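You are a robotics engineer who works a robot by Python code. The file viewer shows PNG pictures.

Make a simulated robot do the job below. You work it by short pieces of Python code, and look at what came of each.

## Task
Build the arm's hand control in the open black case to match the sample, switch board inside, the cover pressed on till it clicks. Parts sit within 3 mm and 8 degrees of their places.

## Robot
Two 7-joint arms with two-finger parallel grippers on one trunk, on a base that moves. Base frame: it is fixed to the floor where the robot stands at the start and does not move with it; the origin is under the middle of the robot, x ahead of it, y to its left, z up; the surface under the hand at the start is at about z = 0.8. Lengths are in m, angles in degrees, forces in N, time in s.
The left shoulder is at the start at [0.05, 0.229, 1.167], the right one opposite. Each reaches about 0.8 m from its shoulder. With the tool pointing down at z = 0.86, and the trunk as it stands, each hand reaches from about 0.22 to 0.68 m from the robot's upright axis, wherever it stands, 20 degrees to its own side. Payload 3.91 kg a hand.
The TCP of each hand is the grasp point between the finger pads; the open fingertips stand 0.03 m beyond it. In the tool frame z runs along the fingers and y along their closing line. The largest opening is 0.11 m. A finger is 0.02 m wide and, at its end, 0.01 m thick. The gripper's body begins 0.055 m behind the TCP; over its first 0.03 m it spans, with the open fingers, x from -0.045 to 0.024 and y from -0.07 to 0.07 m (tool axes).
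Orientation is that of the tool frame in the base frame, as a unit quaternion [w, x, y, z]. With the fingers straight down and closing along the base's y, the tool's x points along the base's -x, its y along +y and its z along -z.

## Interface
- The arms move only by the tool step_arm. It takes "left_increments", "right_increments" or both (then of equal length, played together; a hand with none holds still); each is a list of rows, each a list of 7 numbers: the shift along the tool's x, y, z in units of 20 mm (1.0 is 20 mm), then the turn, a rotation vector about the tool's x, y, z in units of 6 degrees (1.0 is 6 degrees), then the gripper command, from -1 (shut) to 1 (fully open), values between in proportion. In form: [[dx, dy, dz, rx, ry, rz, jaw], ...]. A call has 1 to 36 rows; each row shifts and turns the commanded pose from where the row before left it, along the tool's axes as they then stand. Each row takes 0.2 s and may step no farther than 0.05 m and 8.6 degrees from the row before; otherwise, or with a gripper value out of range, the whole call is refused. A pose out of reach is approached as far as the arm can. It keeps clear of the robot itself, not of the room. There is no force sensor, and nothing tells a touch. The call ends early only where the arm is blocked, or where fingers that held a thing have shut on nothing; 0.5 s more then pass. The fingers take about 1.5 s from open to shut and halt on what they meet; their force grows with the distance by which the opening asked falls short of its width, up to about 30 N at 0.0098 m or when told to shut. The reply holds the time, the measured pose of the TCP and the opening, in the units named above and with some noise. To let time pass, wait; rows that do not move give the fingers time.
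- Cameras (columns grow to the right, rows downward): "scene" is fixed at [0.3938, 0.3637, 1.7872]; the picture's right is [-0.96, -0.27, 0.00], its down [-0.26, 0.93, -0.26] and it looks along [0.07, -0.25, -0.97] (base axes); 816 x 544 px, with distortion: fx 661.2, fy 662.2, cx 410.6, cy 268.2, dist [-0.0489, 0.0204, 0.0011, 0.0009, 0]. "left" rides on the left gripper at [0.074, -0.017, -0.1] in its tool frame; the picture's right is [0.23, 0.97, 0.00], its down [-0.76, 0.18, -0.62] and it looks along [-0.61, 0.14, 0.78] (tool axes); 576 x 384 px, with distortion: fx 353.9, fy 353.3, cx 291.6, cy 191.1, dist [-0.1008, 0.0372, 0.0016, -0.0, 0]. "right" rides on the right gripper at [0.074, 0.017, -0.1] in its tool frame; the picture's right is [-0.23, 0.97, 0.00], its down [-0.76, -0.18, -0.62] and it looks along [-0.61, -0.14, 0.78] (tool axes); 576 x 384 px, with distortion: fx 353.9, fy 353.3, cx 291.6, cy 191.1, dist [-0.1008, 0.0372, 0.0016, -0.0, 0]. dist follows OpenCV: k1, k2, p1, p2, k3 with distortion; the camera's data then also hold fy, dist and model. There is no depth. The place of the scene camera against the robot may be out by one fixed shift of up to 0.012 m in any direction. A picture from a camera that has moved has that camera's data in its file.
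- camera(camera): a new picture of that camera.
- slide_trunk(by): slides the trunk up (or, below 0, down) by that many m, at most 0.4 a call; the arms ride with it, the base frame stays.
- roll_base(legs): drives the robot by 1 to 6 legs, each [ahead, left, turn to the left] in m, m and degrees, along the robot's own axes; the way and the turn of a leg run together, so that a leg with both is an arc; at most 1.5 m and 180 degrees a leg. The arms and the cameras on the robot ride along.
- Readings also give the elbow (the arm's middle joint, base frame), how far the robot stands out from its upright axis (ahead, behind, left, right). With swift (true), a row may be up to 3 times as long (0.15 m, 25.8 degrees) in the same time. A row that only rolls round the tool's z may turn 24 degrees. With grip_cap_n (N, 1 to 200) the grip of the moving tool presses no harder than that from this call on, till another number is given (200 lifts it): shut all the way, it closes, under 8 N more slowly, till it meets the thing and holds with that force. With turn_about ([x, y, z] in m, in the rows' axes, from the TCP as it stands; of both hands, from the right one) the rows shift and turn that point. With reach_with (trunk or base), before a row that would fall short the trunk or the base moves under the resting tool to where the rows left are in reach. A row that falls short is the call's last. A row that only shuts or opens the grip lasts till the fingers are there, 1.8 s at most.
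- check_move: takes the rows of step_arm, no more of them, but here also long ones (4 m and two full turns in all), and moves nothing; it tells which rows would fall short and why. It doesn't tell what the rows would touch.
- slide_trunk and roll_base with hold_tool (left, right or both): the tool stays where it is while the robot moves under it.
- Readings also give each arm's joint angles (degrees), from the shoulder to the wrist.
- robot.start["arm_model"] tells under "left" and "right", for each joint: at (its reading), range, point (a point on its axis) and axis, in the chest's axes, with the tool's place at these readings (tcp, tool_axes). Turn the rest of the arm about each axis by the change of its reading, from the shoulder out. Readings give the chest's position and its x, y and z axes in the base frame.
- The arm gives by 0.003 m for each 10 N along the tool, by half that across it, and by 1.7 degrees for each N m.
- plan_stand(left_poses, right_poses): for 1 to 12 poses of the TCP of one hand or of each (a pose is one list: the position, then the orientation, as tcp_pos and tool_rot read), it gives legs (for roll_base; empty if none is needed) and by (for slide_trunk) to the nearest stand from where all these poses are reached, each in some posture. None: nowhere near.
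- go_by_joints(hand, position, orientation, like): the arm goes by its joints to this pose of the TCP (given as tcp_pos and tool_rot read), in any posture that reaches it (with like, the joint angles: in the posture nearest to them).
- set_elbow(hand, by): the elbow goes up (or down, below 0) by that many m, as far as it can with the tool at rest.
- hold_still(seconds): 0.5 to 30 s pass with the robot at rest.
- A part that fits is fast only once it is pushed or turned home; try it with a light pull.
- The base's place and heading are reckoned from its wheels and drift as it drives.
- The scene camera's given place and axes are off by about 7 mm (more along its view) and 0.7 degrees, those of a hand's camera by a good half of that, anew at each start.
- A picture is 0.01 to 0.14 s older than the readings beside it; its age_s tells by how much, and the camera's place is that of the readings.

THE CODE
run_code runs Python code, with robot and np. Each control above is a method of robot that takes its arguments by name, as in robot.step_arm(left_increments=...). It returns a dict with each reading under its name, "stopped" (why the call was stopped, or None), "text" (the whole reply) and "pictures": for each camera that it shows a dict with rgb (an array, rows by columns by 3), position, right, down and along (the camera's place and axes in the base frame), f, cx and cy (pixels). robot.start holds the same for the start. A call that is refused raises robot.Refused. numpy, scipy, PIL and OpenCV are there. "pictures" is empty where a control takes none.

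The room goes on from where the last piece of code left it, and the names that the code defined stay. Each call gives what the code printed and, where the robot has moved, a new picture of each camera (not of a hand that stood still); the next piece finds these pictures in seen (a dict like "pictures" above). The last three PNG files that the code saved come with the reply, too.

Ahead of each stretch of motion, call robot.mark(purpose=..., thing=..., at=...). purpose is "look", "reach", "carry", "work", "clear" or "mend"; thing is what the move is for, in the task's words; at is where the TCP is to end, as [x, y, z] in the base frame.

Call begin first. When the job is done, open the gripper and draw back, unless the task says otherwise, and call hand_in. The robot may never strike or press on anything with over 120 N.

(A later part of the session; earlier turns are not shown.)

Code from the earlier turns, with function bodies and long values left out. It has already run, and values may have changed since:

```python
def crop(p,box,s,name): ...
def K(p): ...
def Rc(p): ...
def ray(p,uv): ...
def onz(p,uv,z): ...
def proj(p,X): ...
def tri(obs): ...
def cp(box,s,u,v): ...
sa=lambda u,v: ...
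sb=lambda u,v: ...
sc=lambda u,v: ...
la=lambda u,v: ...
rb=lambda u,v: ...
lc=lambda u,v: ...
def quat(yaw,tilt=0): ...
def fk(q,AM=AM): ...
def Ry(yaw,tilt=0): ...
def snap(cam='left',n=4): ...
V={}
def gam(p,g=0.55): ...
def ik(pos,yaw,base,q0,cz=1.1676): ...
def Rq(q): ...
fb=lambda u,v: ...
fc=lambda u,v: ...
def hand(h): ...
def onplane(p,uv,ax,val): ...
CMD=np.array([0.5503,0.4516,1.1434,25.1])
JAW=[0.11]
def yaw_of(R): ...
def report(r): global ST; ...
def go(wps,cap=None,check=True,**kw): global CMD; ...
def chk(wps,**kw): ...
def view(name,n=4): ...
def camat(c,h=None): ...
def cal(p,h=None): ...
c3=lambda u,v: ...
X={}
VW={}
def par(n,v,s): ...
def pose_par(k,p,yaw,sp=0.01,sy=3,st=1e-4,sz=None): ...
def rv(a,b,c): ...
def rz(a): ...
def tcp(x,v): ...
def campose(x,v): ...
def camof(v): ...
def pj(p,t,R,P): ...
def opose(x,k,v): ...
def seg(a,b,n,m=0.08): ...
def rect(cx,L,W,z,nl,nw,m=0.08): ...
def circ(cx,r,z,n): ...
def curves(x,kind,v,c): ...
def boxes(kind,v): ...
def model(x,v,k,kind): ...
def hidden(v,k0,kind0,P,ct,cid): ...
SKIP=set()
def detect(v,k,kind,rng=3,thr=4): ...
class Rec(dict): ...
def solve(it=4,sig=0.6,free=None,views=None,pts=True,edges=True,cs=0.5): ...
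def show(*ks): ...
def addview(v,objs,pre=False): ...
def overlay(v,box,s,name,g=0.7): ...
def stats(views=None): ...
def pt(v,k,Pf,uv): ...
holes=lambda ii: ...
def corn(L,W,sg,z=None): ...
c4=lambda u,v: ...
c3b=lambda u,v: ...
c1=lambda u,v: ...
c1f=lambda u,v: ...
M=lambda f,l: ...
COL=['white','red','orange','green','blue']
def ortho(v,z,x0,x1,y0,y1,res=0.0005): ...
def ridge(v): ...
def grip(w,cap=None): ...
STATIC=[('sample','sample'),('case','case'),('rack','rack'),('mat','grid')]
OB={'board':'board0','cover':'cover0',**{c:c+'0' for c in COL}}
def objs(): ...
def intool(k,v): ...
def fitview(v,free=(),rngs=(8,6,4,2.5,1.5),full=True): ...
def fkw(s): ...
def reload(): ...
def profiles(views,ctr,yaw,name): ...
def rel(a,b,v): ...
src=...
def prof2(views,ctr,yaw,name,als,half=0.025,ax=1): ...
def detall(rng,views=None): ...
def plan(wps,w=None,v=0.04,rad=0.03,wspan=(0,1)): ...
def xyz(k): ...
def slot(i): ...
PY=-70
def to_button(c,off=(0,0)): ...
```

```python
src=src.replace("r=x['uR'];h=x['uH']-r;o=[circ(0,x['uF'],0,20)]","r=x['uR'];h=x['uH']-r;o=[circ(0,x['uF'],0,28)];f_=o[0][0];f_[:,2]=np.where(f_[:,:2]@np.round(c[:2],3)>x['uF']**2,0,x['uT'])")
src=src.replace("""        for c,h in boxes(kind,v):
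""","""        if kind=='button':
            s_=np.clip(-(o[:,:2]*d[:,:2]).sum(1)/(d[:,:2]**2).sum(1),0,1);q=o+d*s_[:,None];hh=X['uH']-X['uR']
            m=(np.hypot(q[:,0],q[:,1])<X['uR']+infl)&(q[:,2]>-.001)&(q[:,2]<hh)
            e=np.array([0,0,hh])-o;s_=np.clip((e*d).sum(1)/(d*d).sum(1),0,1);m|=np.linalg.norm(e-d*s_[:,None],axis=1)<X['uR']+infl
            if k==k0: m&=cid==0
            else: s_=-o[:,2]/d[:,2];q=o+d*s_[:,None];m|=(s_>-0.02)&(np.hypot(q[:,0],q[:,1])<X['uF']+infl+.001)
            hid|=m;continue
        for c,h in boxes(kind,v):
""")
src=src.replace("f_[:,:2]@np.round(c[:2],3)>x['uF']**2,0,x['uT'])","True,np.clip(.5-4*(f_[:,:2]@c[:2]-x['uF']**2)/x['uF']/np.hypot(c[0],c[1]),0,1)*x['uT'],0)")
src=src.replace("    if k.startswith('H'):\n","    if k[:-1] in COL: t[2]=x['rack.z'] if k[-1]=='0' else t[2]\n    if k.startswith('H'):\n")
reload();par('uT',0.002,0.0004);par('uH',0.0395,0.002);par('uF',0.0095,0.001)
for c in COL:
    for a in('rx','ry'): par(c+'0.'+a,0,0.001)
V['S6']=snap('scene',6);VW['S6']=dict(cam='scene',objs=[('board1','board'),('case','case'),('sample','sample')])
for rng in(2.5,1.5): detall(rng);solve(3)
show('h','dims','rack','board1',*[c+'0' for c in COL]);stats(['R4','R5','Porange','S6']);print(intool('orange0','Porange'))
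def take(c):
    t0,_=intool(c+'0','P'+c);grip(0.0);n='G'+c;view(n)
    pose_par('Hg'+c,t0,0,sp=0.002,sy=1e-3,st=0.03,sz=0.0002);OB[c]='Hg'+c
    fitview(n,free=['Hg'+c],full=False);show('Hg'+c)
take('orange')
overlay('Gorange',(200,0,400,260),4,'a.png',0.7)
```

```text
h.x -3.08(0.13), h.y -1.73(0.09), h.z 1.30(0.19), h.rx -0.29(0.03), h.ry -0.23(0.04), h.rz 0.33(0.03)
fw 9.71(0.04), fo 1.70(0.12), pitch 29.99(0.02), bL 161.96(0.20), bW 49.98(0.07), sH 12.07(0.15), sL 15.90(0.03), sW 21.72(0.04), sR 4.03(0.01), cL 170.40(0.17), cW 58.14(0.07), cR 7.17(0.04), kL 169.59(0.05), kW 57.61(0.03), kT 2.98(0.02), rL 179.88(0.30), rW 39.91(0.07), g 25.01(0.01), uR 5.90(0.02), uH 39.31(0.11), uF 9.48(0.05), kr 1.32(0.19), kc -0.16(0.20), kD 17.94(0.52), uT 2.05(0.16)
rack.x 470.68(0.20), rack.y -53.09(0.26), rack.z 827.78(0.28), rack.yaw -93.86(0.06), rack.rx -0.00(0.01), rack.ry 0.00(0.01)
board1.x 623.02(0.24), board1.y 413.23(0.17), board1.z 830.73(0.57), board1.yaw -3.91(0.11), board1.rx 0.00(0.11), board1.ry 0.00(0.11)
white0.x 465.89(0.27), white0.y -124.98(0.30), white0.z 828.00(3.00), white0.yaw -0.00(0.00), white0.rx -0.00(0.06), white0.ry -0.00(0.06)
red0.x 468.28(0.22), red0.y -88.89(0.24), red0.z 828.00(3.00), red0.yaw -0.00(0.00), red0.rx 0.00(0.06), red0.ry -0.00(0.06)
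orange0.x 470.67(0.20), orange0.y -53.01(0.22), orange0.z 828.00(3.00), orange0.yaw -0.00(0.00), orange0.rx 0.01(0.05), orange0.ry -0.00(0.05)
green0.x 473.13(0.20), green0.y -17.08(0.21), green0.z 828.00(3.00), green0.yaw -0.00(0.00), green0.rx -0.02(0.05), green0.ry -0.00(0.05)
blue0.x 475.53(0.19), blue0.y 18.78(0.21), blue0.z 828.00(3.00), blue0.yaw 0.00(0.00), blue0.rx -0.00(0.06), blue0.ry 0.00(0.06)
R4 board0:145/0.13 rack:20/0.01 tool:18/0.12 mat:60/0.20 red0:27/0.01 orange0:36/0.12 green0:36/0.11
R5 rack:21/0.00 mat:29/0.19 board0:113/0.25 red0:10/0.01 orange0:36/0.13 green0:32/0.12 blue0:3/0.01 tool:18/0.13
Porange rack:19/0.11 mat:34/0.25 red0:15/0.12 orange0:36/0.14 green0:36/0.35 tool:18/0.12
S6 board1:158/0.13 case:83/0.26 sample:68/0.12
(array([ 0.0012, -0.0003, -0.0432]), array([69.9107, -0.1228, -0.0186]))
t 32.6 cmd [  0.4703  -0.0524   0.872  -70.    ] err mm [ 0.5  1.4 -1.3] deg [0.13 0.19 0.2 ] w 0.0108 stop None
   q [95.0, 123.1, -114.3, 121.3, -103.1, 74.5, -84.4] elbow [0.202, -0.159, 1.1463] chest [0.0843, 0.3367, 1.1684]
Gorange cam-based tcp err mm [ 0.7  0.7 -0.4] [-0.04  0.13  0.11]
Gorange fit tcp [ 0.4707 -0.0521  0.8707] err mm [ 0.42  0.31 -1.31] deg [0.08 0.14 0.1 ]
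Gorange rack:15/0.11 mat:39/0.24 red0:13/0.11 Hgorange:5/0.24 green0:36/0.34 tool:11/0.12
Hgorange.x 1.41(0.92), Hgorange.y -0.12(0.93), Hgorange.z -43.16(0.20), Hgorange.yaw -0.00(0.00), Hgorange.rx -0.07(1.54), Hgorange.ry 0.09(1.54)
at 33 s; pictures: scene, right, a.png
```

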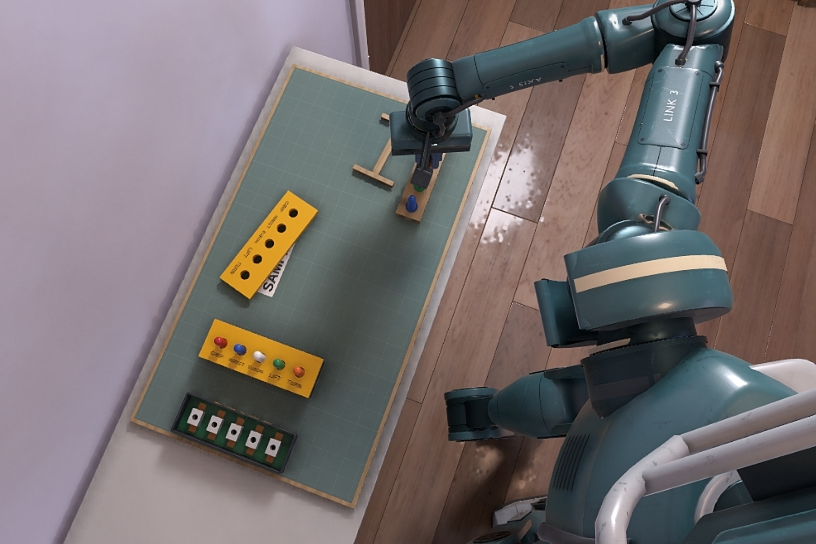

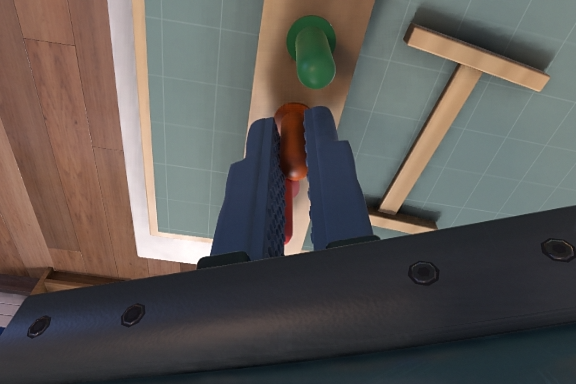

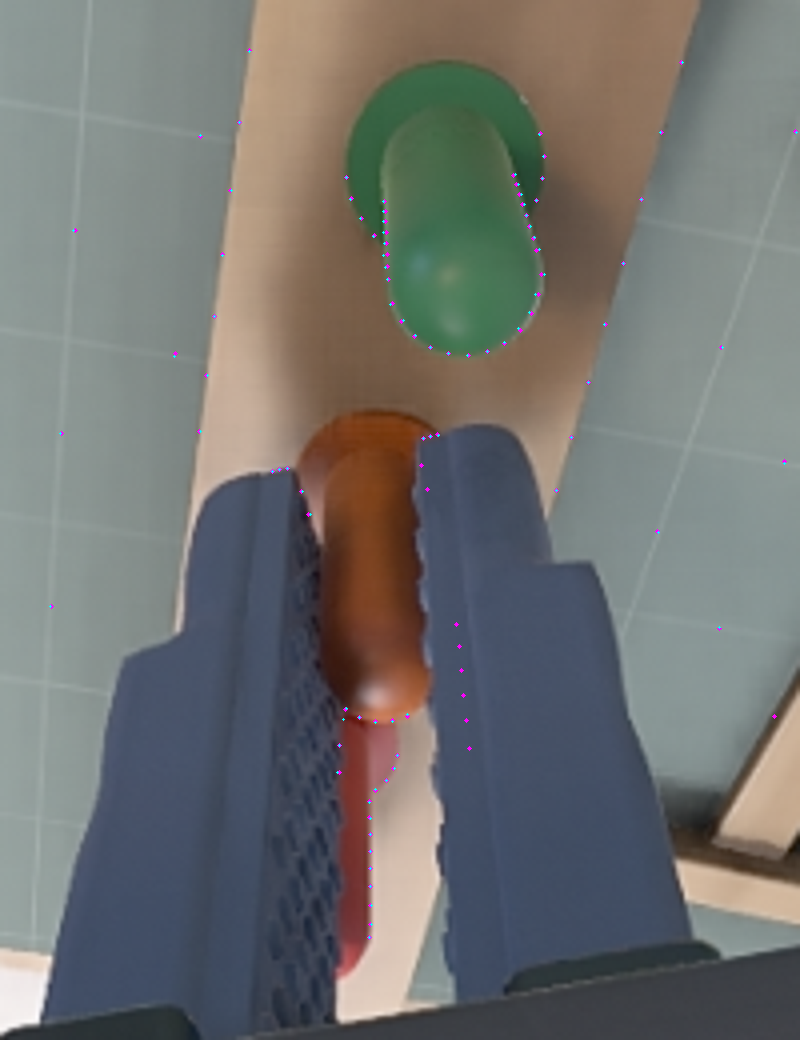

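```python
src=src.replace("        if kind=='button':\n            s_=","        if kind0=='button' and kind in('rack','board'): continue\n        if kind=='button':\n            s_=");reload()
for rng in(2,1.5): detall(rng);solve(3)
show('h','dims','Hgorange');stats(['R4','R5','Porange','Gorange']);print(intool('orange0','Porange'))
CY=-3.9;SLOT={'red':-2,'blue':-1,'white':0,'green':1,'orange':2};ERR=np.array([-0.0004,0.0005,0])
def tipoff(c,v,L=0.009):
    t,R=opose(X,OB[c],v);return t+R@[0,0,-L]-slot(SLOT[c])
def carry(c):
    h=xyz('Hg'+c);s=slot(SLOT[c])-rz(np.radians(CY))@h-ERR
    robot.mark(purpose='carry',thing=c+' button',at=[float(a) for a in s])
    wps=[[CMD[0],CMD[1],0.948,PY],[s[0],s[1],0.948,CY],[s[0],s[1],s[2]+0.023,CY]];v=[0.02,0.04,0.012]
    rows,_,_=plan(wps,v=v,rad=0.02);t=robot.check_move(right_increments=rows)['text'];print(len(rows),t);assert 'every row is in reach' in t
    go(wps,v=v,rad=0.02);n='C'+c;view(n)
    pose_par('Hc'+c,h,0,sp=0.001,sy=1e-3,st=0.01,sz=0.0002);OB[c]='Hc'+c
    SKIP.add((n,'case',2));fitview(n,free=['Hc'+c]);show('Hc'+c,OB['board']);print('tip off mm',(tipoff(c,n)*1000).round(2))
    overlay(n,(150,0,420,270),4,'a.png',0.6)
STATIC.remove(('case_','crease'))
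carry('orange')
```

```text
h.x -3.12(0.13), h.y -1.74(0.09), h.z 1.30(0.19), h.rx -0.30(0.03), h.ry -0.22(0.04), h.rz 0.33(0.03)
fw 9.70(0.04), fo 1.69(0.12), pitch 29.99(0.02), bL 161.93(0.20), bW 49.97(0.07), sH 12.04(0.15), sL 15.90(0.03), sW 21.72(0.04), sR 4.03(0.01), cL 170.43(0.17), cW 58.13(0.07), cR 7.17(0.04), kL 169.60(0.05), kW 57.61(0.03), kT 2.99(0.02), rL 179.86(0.30), rW 39.89(0.07), g 25.00(0.01), uR 5.92(0.02), uH 39.23(0.08), uF 9.45(0.03), kr 1.32(0.19), kc -0.11(0.19), kD 17.78(0.50), uT 2.07(0.13)
Hgorange.x 1.22(0.17), Hgorange.y -0.03(0.27), Hgorange.z -43.16(0.20), Hgorange.yaw 0.00(0.00), Hgorange.rx 0.08(0.72), Hgorange.ry 0.55(0.48)
R4 board0:145/0.13 rack:20/0.01 tool:18/0.12 mat:61/0.24 red0:40/0.11 orange0:49/0.13 green0:48/0.11
R5 rack:21/0.01 mat:29/0.20 board0:113/0.25 red0:18/0.11 orange0:49/0.11 green0:45/0.10 blue0:6/0.03 tool:18/0.13
Porange rack:19/0.12 mat:34/0.26 red0:17/0.13 orange0:49/0.15 green0:48/0.25 tool:18/0.12
Gorange rack:15/0.11 mat:39/0.28 red0:14/0.11 Hgorange:12/0.13 green0:48/0.35 tool:11/0.12
(array([ 0.0012, -0.0003, -0.0432]), array([69.9083, -0.1227, -0.0086]))
24 every row is in reach
t 38.0 cmd [ 0.6821  0.4088  0.8969 -3.9   ] err mm [ 0.2  0.4 -0.3] deg [0. 0. 0.] w 0.0108 stop None
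   q [86.6, 28.2, -99.8, 67.4, -88.5, 78.4, -111.5] elbow [0.5367, 0.1565, 1.1491] chest [0.0845, 0.3363, 1.1655]
Corange cam-based tcp err mm [ 0.7 -0.1  0.4] [-0.12 -0.1  -0.13]
Corange fit tcp [0.6826 0.4088 0.8965] err mm [ 0.47  0.02 -0.41] deg [-0.09 -0.08 -0.14]
Corange sample:27/0.08 case:2/0.81 mat:20/0.07 board1:48/0.10 cover0:11/0.09 Hcorange:12/0.11 tool:11/0.12
Hcorange.x 1.27(0.16), Hcorange.y -0.06(0.22), Hcorange.z -43.16(0.20), Hcorange.yaw 0.00(0.00), Hcorange.rx 0.00(0.44), Hcorange.ry -0.03(0.34)
board1.x 623.00(0.21), board1.y 413.31(0.16), board1.z 830.79(0.46), board1.yaw -3.85(0.10), board1.rx 0.00(0.11), board1.ry -0.00(0.11)
tip off mm [ 1.02 -0.74 13.5 ]
at 38 s; pictures: scene, right, a.png
```

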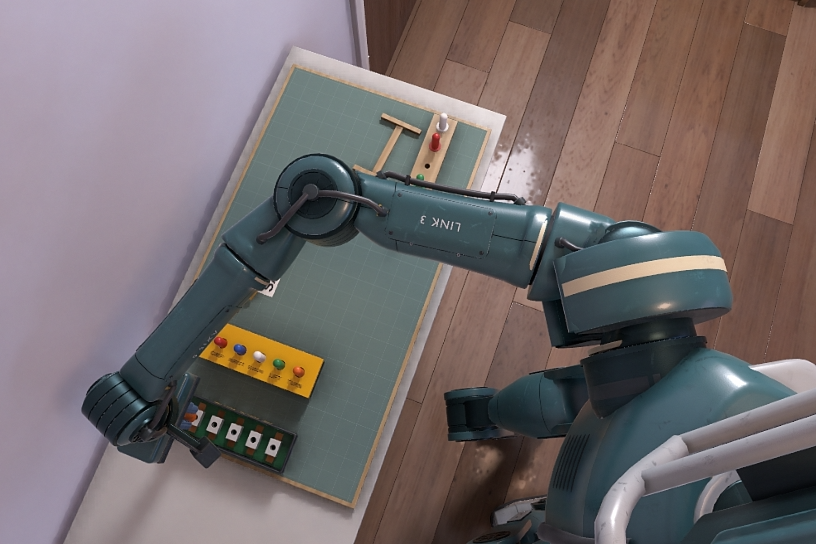

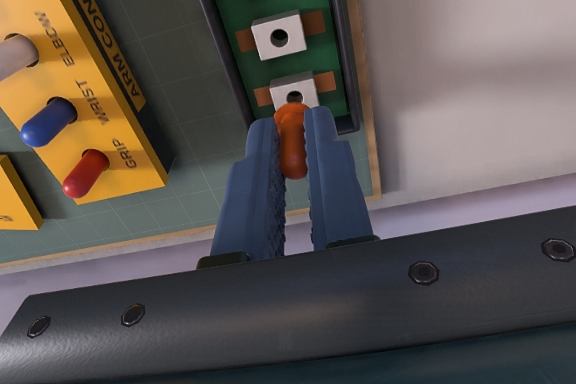

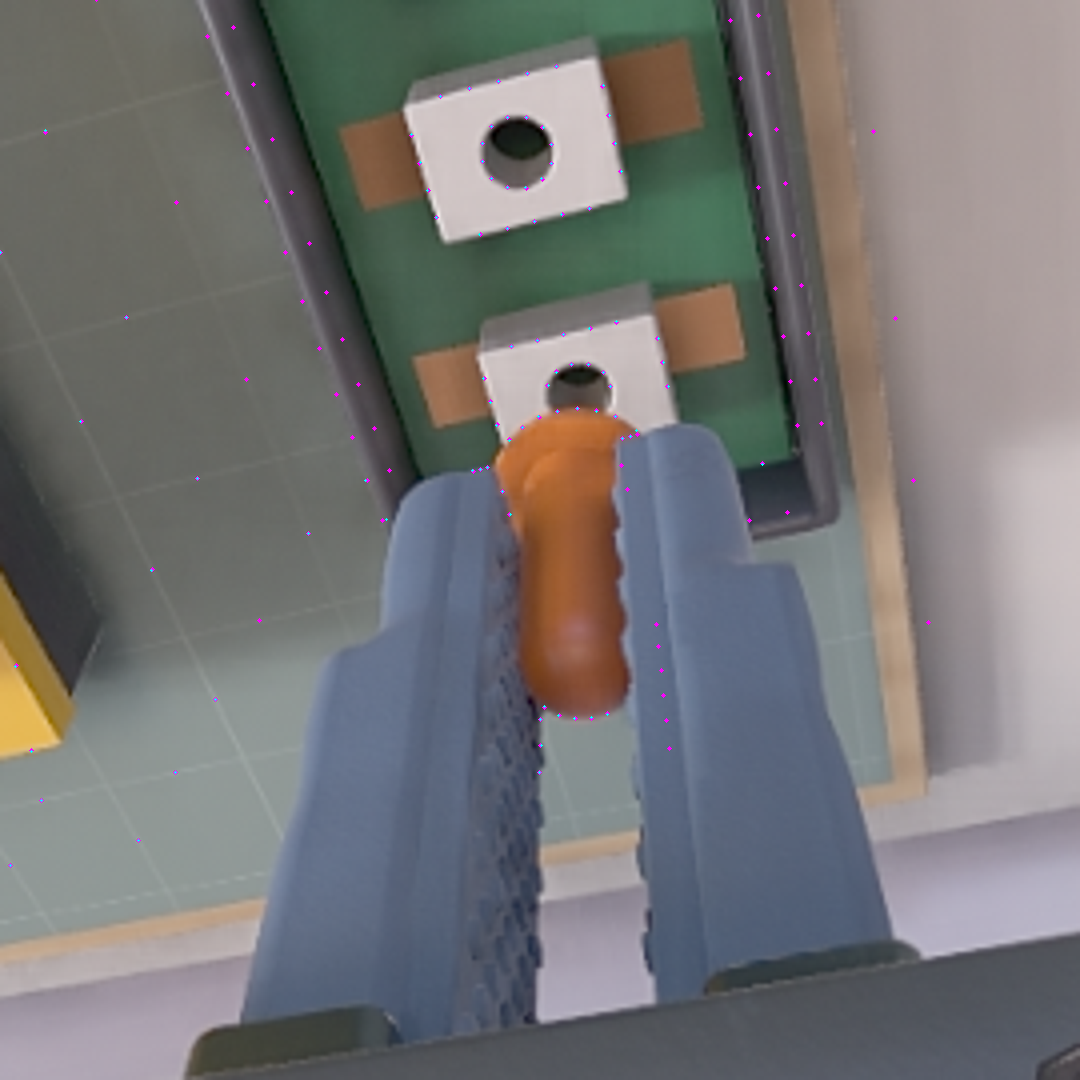

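```python
def lower(c,prev,n,dz,gain=1.0,v=0.004):
    e=tipoff(c,prev);x,y=CMD[0]-gain*e[0],CMD[1]-gain*e[1]
    go([[x,y,CMD[2]-min(0.003,dz/3),CY],[x,y,CMD[2]-dz,CY]],v=v,rad=0.001);view(n)
    SKIP.add((n,'case',2));fitview(n,full=False);print('tip off mm',(tipoff(c,n)*1000).round(2),'flange above switch',(tipoff(c,n,0)[2]*1000).round(2))
    overlay(n,(150,0,420,270),4,'a.png',0.6)
lower('orange','Corange','Dorange',0.010)
```

```text
t 38.9 cmd [ 0.6811  0.4095  0.8869 -3.9   ] err mm [ 0.8  0.1 -1.2] deg [ 0.    0.   -0.11] w 0.0108 stop None
   q [85.6, 27.9, -100.0, 67.0, -89.0, 77.4, -111.5] elbow [0.5378, 0.1524, 1.1409] chest [0.0846, 0.3363, 1.1655]
Dorange cam-based tcp err mm [ 0.1 -1.3 -2.2] [-0.09 -0.12 -0.15]
Dorange fit tcp [0.6814 0.4093 0.8857] err mm [ 0.31 -0.24 -1.13] deg [-0.06 -0.06 -0.16]
Dorange sample:26/0.01 case:2/0.98 mat:21/0.12 board1:38/0.10 cover0:8/0.07 Hcorange:12/0.06 tool:11/0.12
tip off mm [-0.18 -0.23  2.77] flange above switch 11.77
at 39 s; pictures: scene, right, a.png
```

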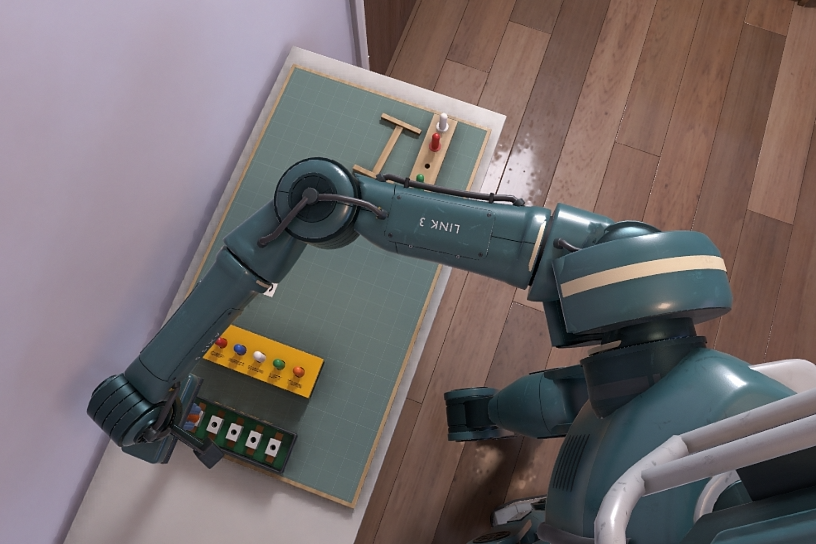

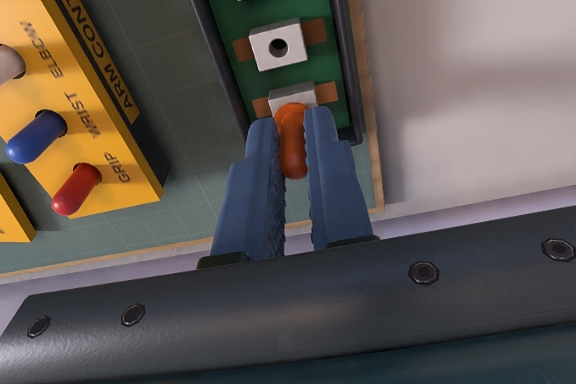

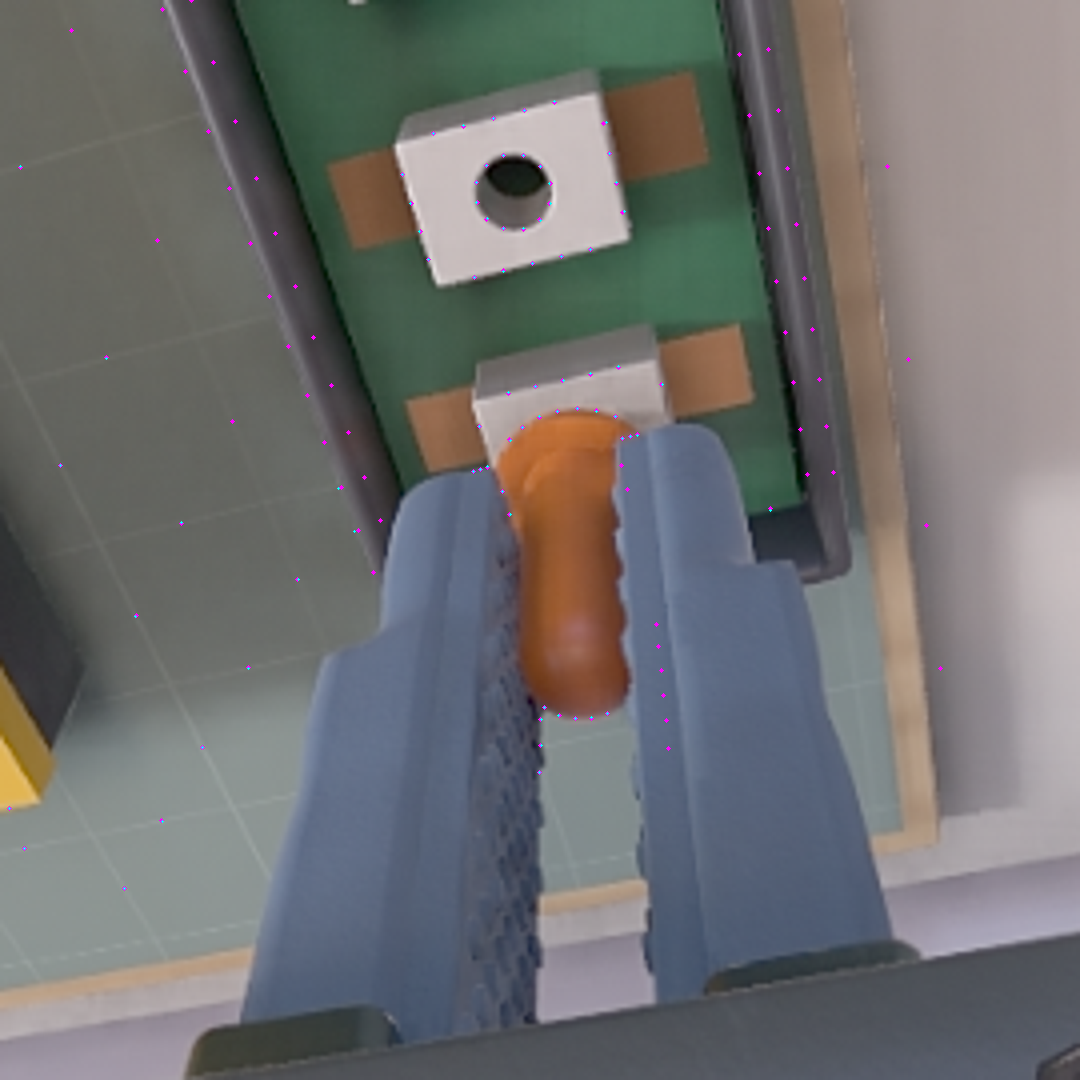

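```python
lower('orange','Dorange','Eorange',0.0128,gain=0.7,v=0.003)
```

```text
t 40.2 cmd [ 0.6812  0.4097  0.8741 -3.9   ] err mm [ 0.   1.  -0.8] deg [0. 0. 0.] w 0.0108 stop None
   q [84.3, 27.3, -100.3, 65.8, -89.5, 76.3, -111.9] elbow [0.5379, 0.156, 1.1371] chest [0.0844, 0.3363, 1.1655]
Eorange cam-based tcp err mm [ 1.1  1.1 -0.3] [-0.09 -0.04 -0.15]
Eorange fit tcp [0.6816 0.41   0.874 ] err mm [ 0.45  0.36 -0.08] deg [-0.15 -0.09 -0.05]
Eorange sample:26/0.12 case:2/1.13 mat:16/0.12 board1:30/0.13 cover0:4/0.08 Hcorange:11/0.12 tool:11/0.13
tip off mm [ 0.12  0.45 -8.97] flange above switch 0.03
at 40 s; pictures: scene, right, a.png
```

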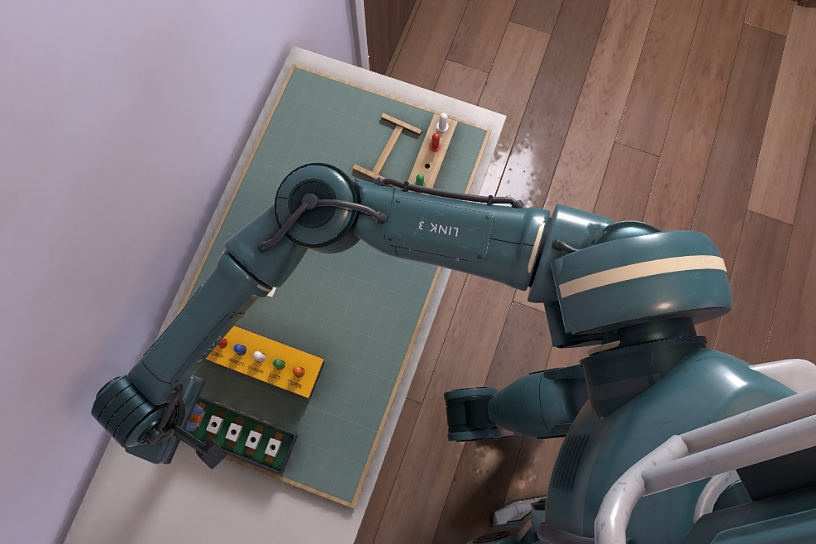

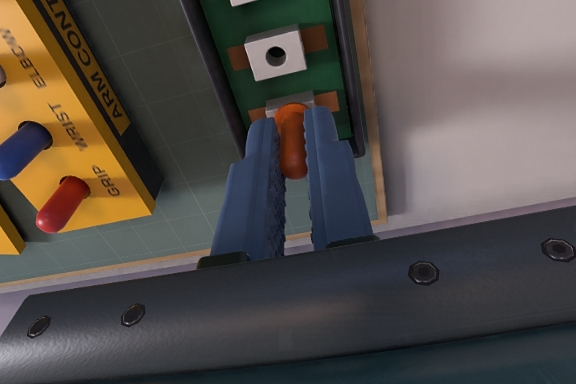

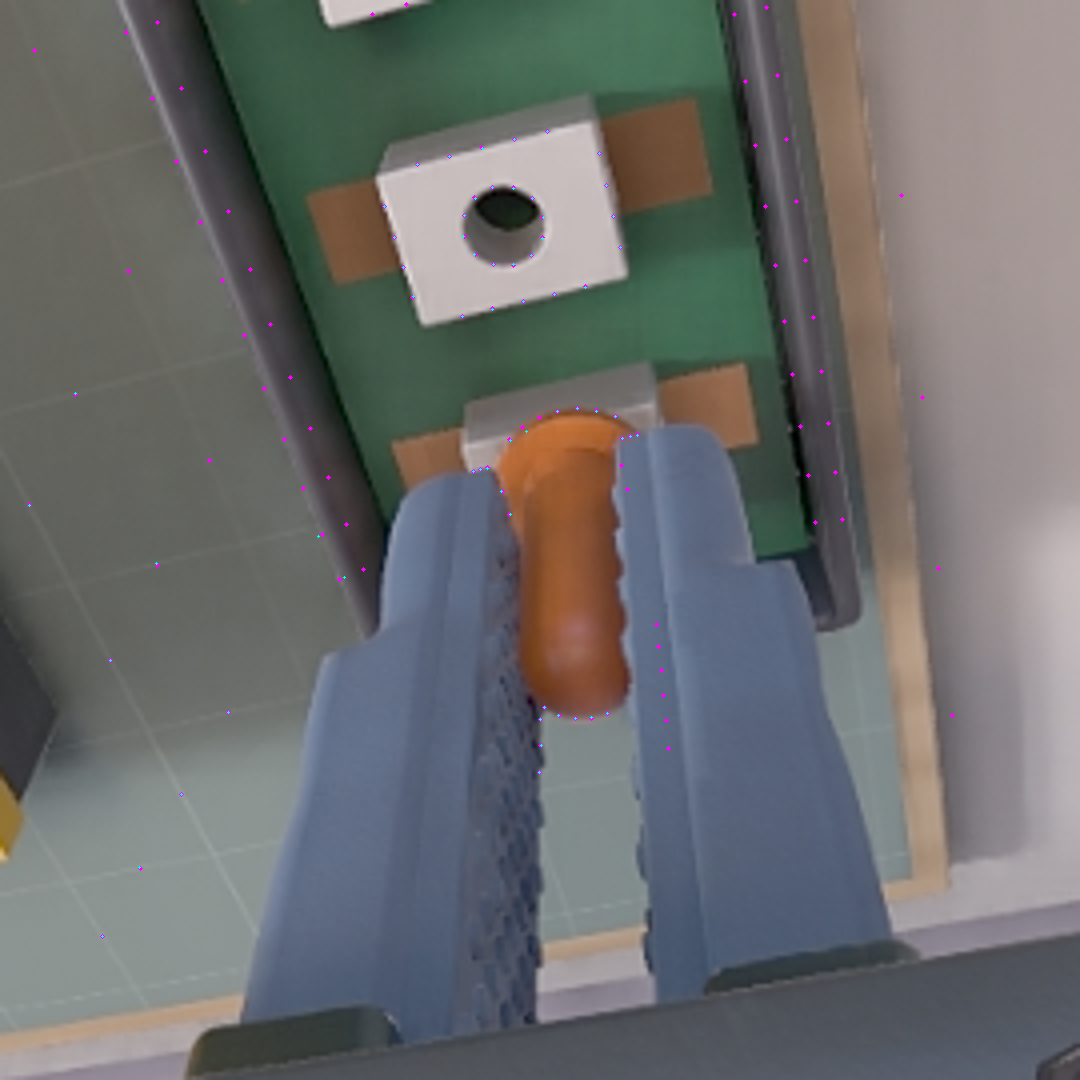

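```python
def release(c):
    robot.mark(purpose='clear',thing=c+' button',at=[float(CMD[0]),float(CMD[1]),0.93])
    grip(0.026);n='F'+c;view(n)
    pose_par(c+'1',slot(SLOT[c]),0,sp=0.001,sy=1e-3,st=0.02,sz=0.001);OB[c]=c+'1'
    SKIP.add((n,'case',2));fitview(n,free=[c+'1'],full=False);show(c+'1');print('off mm',((xyz(c+'1')-slot(SLOT[c]))*1000).round(2))
    overlay(n,(150,0,420,270),3,'b.png',0.6)
release('orange')
to_button('green',(0,-0.0003))
overlay('Pgreen',(100,0,460,280),3,'a.png',0.7)
```

```text
t 40.7 cmd [ 0.6812  0.4097  0.8741 -3.9   ] err mm [ 0.8  0.2 -1.2] deg [ 0.    0.   -0.11] w 0.0254 stop None
   q [84.3, 27.3, -100.3, 65.8, -89.5, 76.2, -111.9] elbow [0.5391, 0.1574, 1.1343] chest [0.0845, 0.3363, 1.1655]
Forange cam-based tcp err mm [ 1.3 -0.8 -1.1] [-0.22 -0.14 -0.12]
Forange fit tcp [0.6816 0.4099 0.8726] err mm [ 0.38  0.23 -1.46] deg [-0.13 -0.12 -0.07]
Forange sample:26/0.14 case:1/0.01 mat:14/0.15 board1:34/0.11 cover0:3/0.08 orange1:49/0.15 tool:18/0.12
orange1.x 682.81(0.26), orange1.y 409.85(0.12), orange1.z 831.26(0.55), orange1.yaw -0.00(0.00), orange1.rx -0.20(0.22), orange1.ry -0.83(0.39)
off mm [-0.06  0.57  0.47]
22 every row is in reach
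t 45.5 cmd [  0.4731  -0.0173   0.872  -70.    ] err mm [-0.4 -1.1 -3.1] deg [ 0.07  0.09 -0.21] w 0.0254 stop None
   q [91.7, 118.5, -114.0, 124.9, -103.9, 72.3, -76.0] elbow [0.2285, -0.159, 1.1535] chest [0.0842, 0.3359, 1.1687]
Pgreen cam-based tcp err mm [ 1.4 -2.3 -0.7] [-0.03  0.04 -0.11]
Pgreen fit tcp [ 0.4736 -0.0182  0.87  ] err mm [ 0.48 -0.87 -1.96] deg [ 0.05  0.12 -0.12]
Pgreen rack:18/0.13 mat:37/0.25 red0:8/0.13 green0:48/0.12 blue0:48/0.24 tool:18/0.11
button in tool (array([-0.0012,  0.    , -0.0422]), array([70.1246, -0.1256, -0.0957]))
at 46 s; pictures: scene, right, b.png, a.png
```

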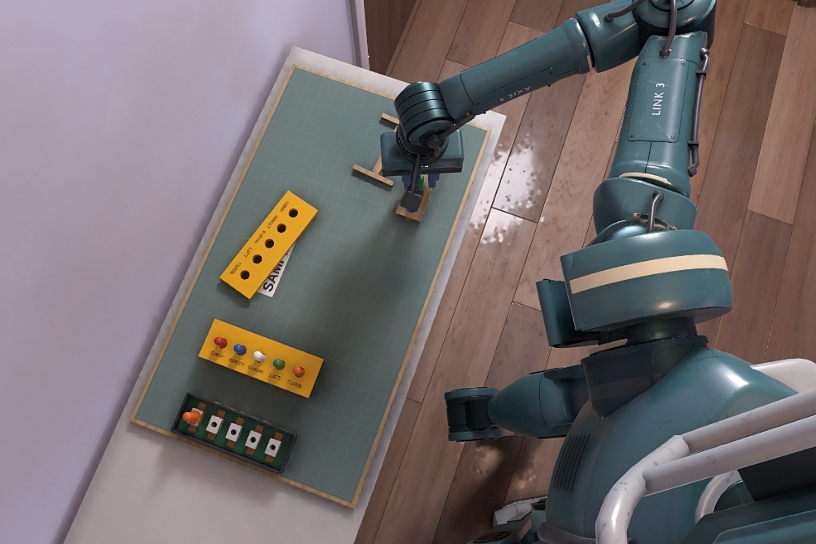

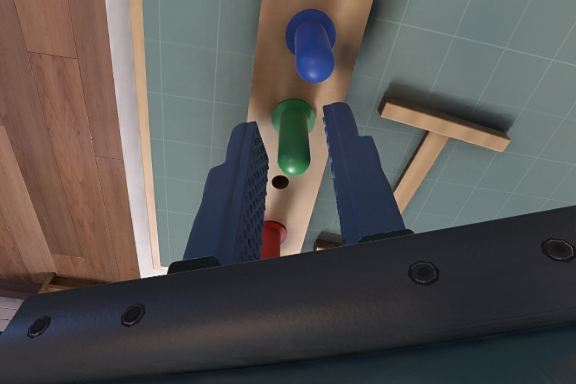

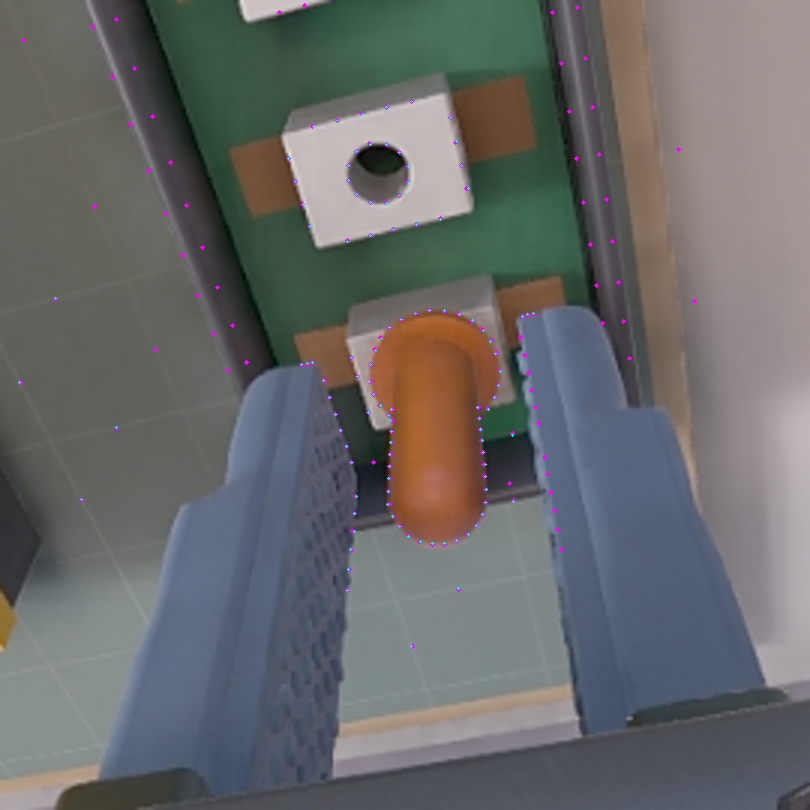

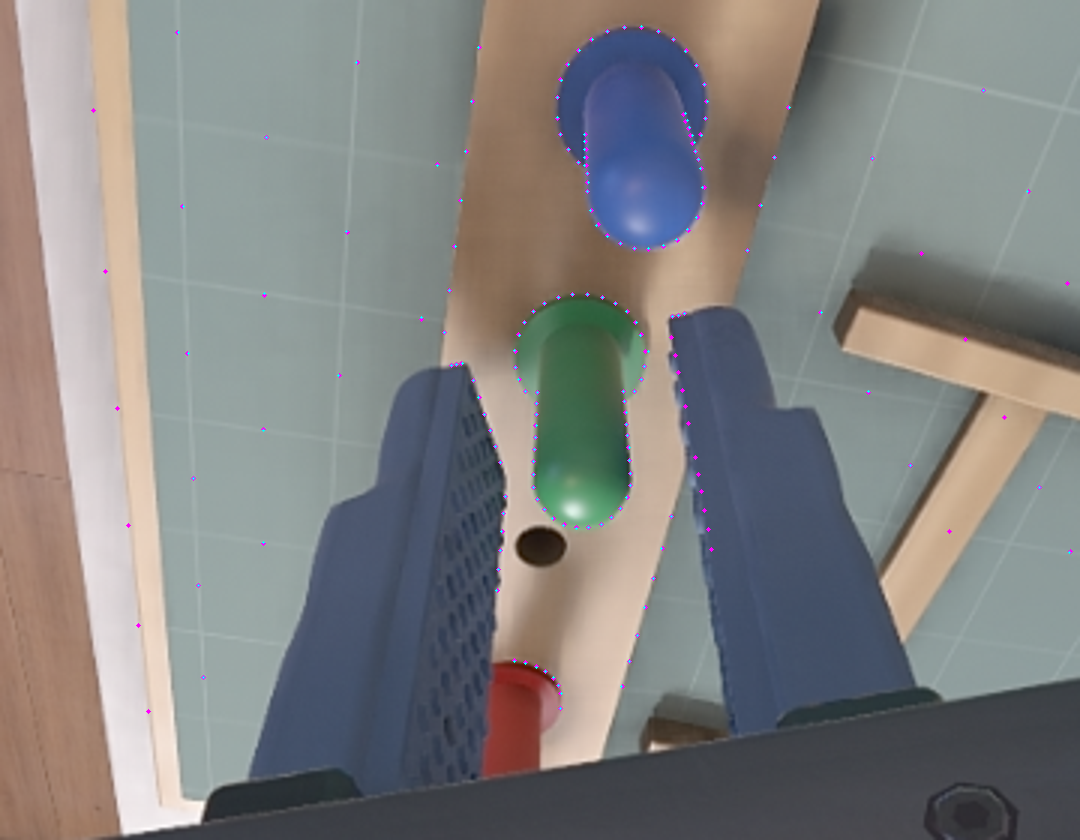

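```python
ERR=np.array([0.0002,0.0001,0])
take('green');carry('green')
```

```text
t 46.3 cmd [  0.4731  -0.0173   0.872  -70.    ] err mm [-0.5 -1.  -3.3] deg [ 0.07  0.09 -0.21] w 0.0109 stop None
   q [91.7, 118.5, -114.1, 124.9, -103.9, 72.2, -76.0] elbow [0.2285, -0.159, 1.1535] chest [0.0842, 0.3359, 1.1687]
Ggreen cam-based tcp err mm [ 1.3 -2.2 -0.8] [-0.03  0.04 -0.11]
Ggreen fit tcp [ 0.4735 -0.0181  0.8698] err mm [ 0.36 -0.82 -2.17] deg [ 0.11  0.09 -0.11]
Ggreen rack:15/0.11 mat:40/0.23 Hggreen:14/0.10 blue0:48/0.36 tool:11/0.12
Hggreen.x -0.76(0.14), Hggreen.y 0.08(0.18), Hggreen.z -42.20(0.20), Hggreen.yaw 0.00(0.00), Hggreen.rx 0.01(0.62), Hggreen.ry -0.16(0.39)
23 every row is in reach
t 51.2 cmd [ 0.6535  0.4111  0.896  -3.9   ] err mm [ 1.7 -0.4 -3.6] deg [-0.12 -0.11 -0.23] w 0.0109 stop None
   q [86.2, 30.4, -99.6, 75.3, -90.4, 78.1, -105.5] elbow [0.5386, 0.1408, 1.1441] chest [0.0837, 0.3364, 1.167]
Cgreen cam-based tcp err mm [ 1.6 -0.4 -3.4] [ 0.01 -0.1  -0.29]
Cgreen fit tcp [0.6547 0.41   0.8937] err mm [ 1.2  -1.01 -2.33] deg [-0.12 -0.1  -0.23]
Cgreen sample:31/0.09 case:1/0.08 mat:13/0.08 board1:47/0.09 cover0:28/0.10 orange1:5/0.25 Hcgreen:14/0.20 tool:11/0.26
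Hcgreen.x -0.85(0.15), Hcgreen.y -0.03(0.18), Hcgreen.z -42.18(0.20), Hcgreen.yaw -0.00(0.00), Hcgreen.rx 0.14(0.42), Hcgreen.ry 0.19(0.35)
board1.x 623.14(0.18), board1.y 413.35(0.13), board1.z 830.78(0.35), board1.yaw -3.85(0.08), board1.rx 0.01(0.11), board1.ry -0.01(0.10)
tip off mm [ 0.82 -1.35 11.69]
at 51 s; pictures: scene, right, a.png
```

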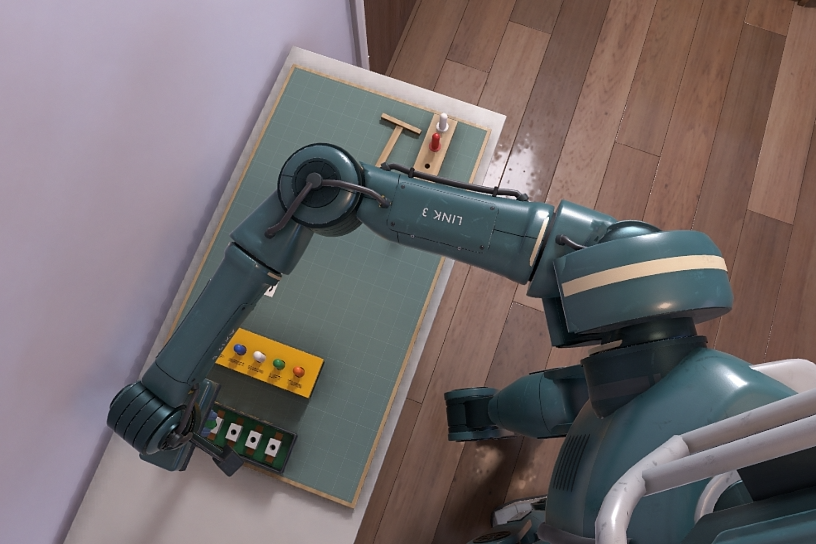

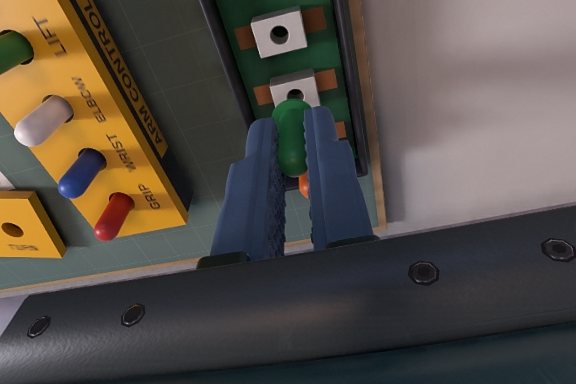

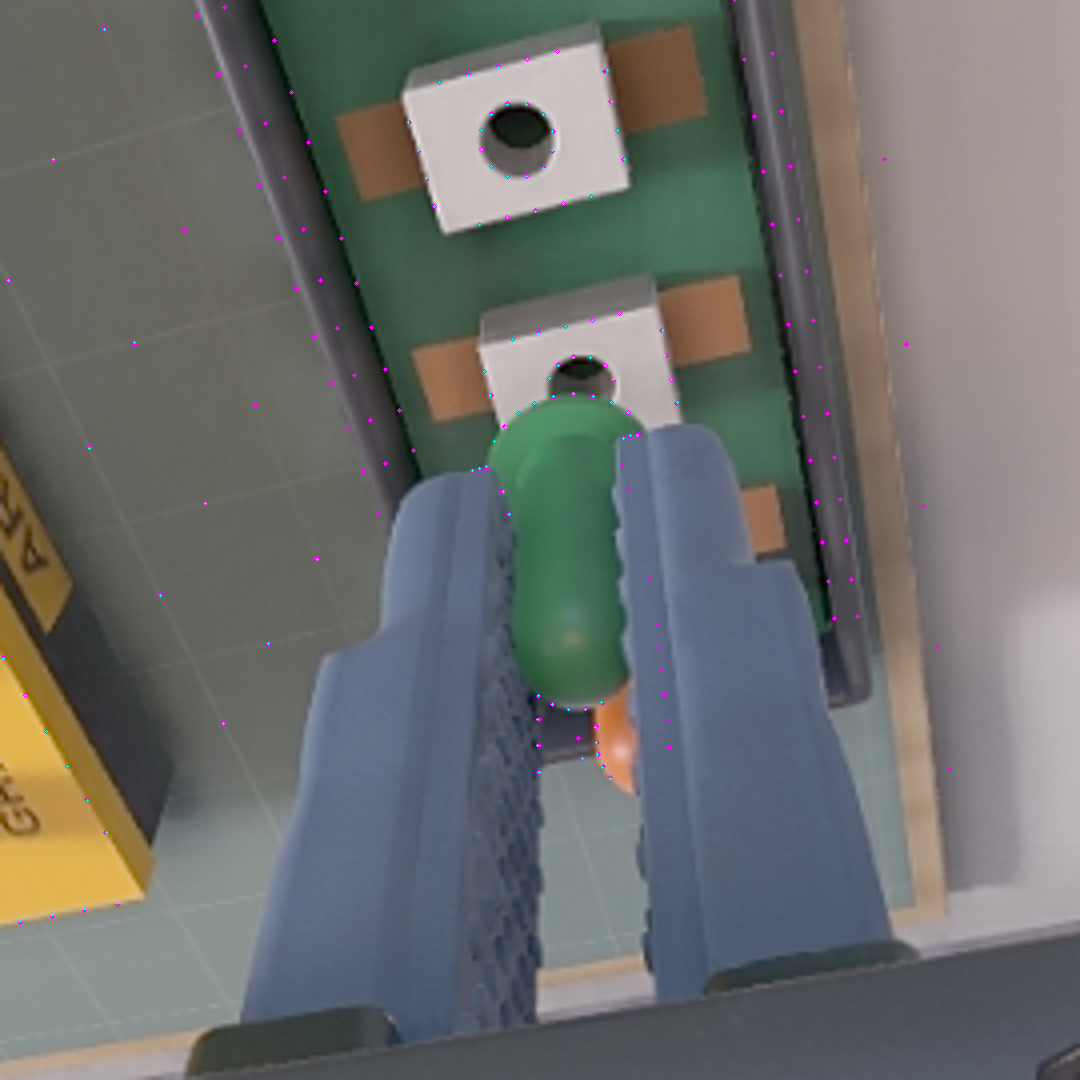

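```python
lower('green','Cgreen','Dgreen',0.0085,gain=0.9)
```

```text
t 52.1 cmd [ 0.6527  0.4123  0.8875 -3.9   ] err mm [ 1.   0.1 -1.7] deg [-0.   -0.11 -0.23] w 0.0109 stop None
   q [85.5, 30.1, -99.9, 75.1, -90.8, 77.3, -105.3] elbow [0.5334, 0.1465, 1.1409] chest [0.0836, 0.3364, 1.167]
Dgreen cam-based tcp err mm [ 1.  -1.8 -1.7] [-0.1  -0.14 -0.34]
Dgreen fit tcp [0.6533 0.4115 0.8859] err mm [ 0.55 -0.78 -1.56] deg [-0.06 -0.11 -0.21]
Dgreen sample:31/0.00 case:1/0.13 mat:10/0.13 board1:47/0.13 cover0:22/0.12 orange1:10/0.19 Hcgreen:14/0.12 tool:10/0.19
tip off mm [-0.56  0.15  3.95] flange above switch 12.95
at 52 s; pictures: scene, right, a.png
```

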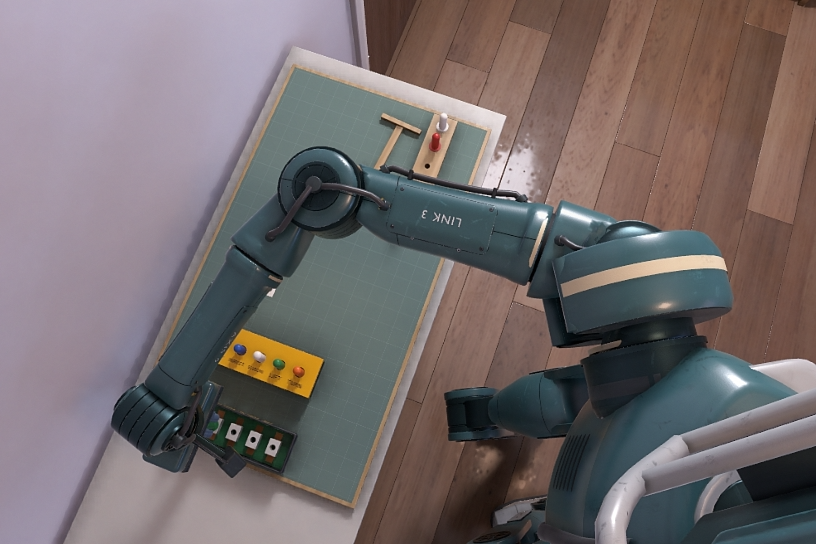

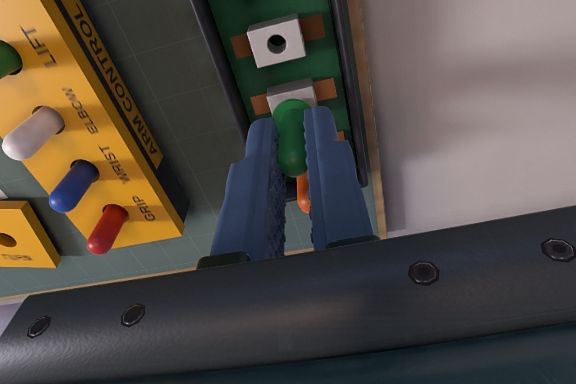

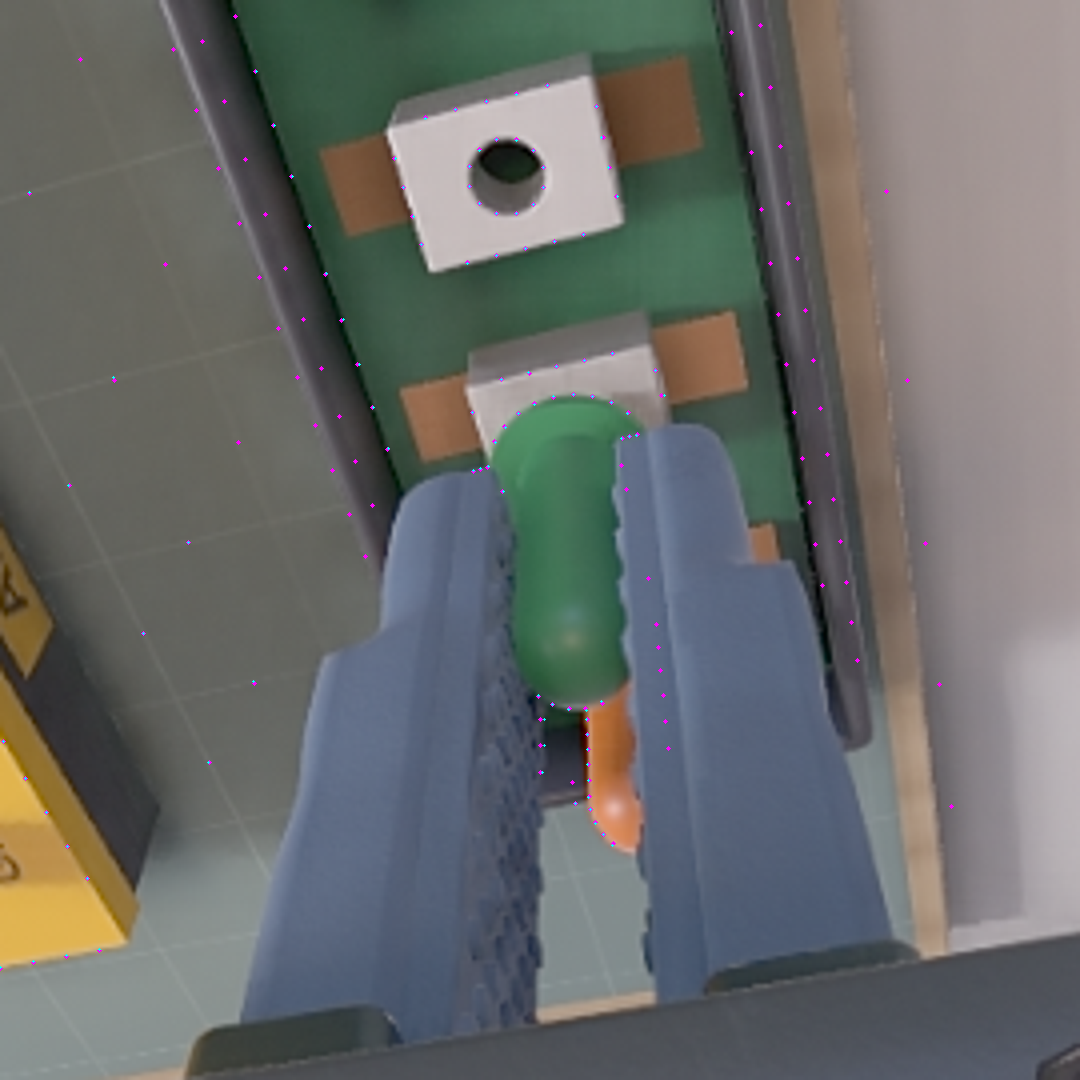

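```python
lower('green','Dgreen','Egreen',0.0140,gain=0.8,v=0.003)
```

```text
t 53.4 cmd [ 0.6532  0.4122  0.8735 -3.9   ] err mm [ 0.2  0.4 -1.1] deg [-0.   -0.11 -0.23] w 0.0109 stop None
   q [84.2, 29.5, -100.2, 74.0, -91.5, 76.1, -105.6] elbow [0.5347, 0.1453, 1.1353] chest [0.0835, 0.3364, 1.167]
Egreen cam-based tcp err mm [ 1.6 -0.4 -0.2] [-0.07 -0.21 -0.23]
Egreen fit tcp [0.6538 0.4113 0.8725] err mm [ 0.56 -0.83 -1.03] deg [-0.06 -0.26 -0.2 ]
Egreen sample:31/0.27 case:1/0.04 mat:10/0.50 board1:40/0.15 cover0:10/0.06 orange1:15/0.28 Hcgreen:14/0.19 tool:10/0.12
tip off mm [ 0.03 -0.02 -9.51] flange above switch -0.51
at 53 s; pictures: scene, right, a.png
```

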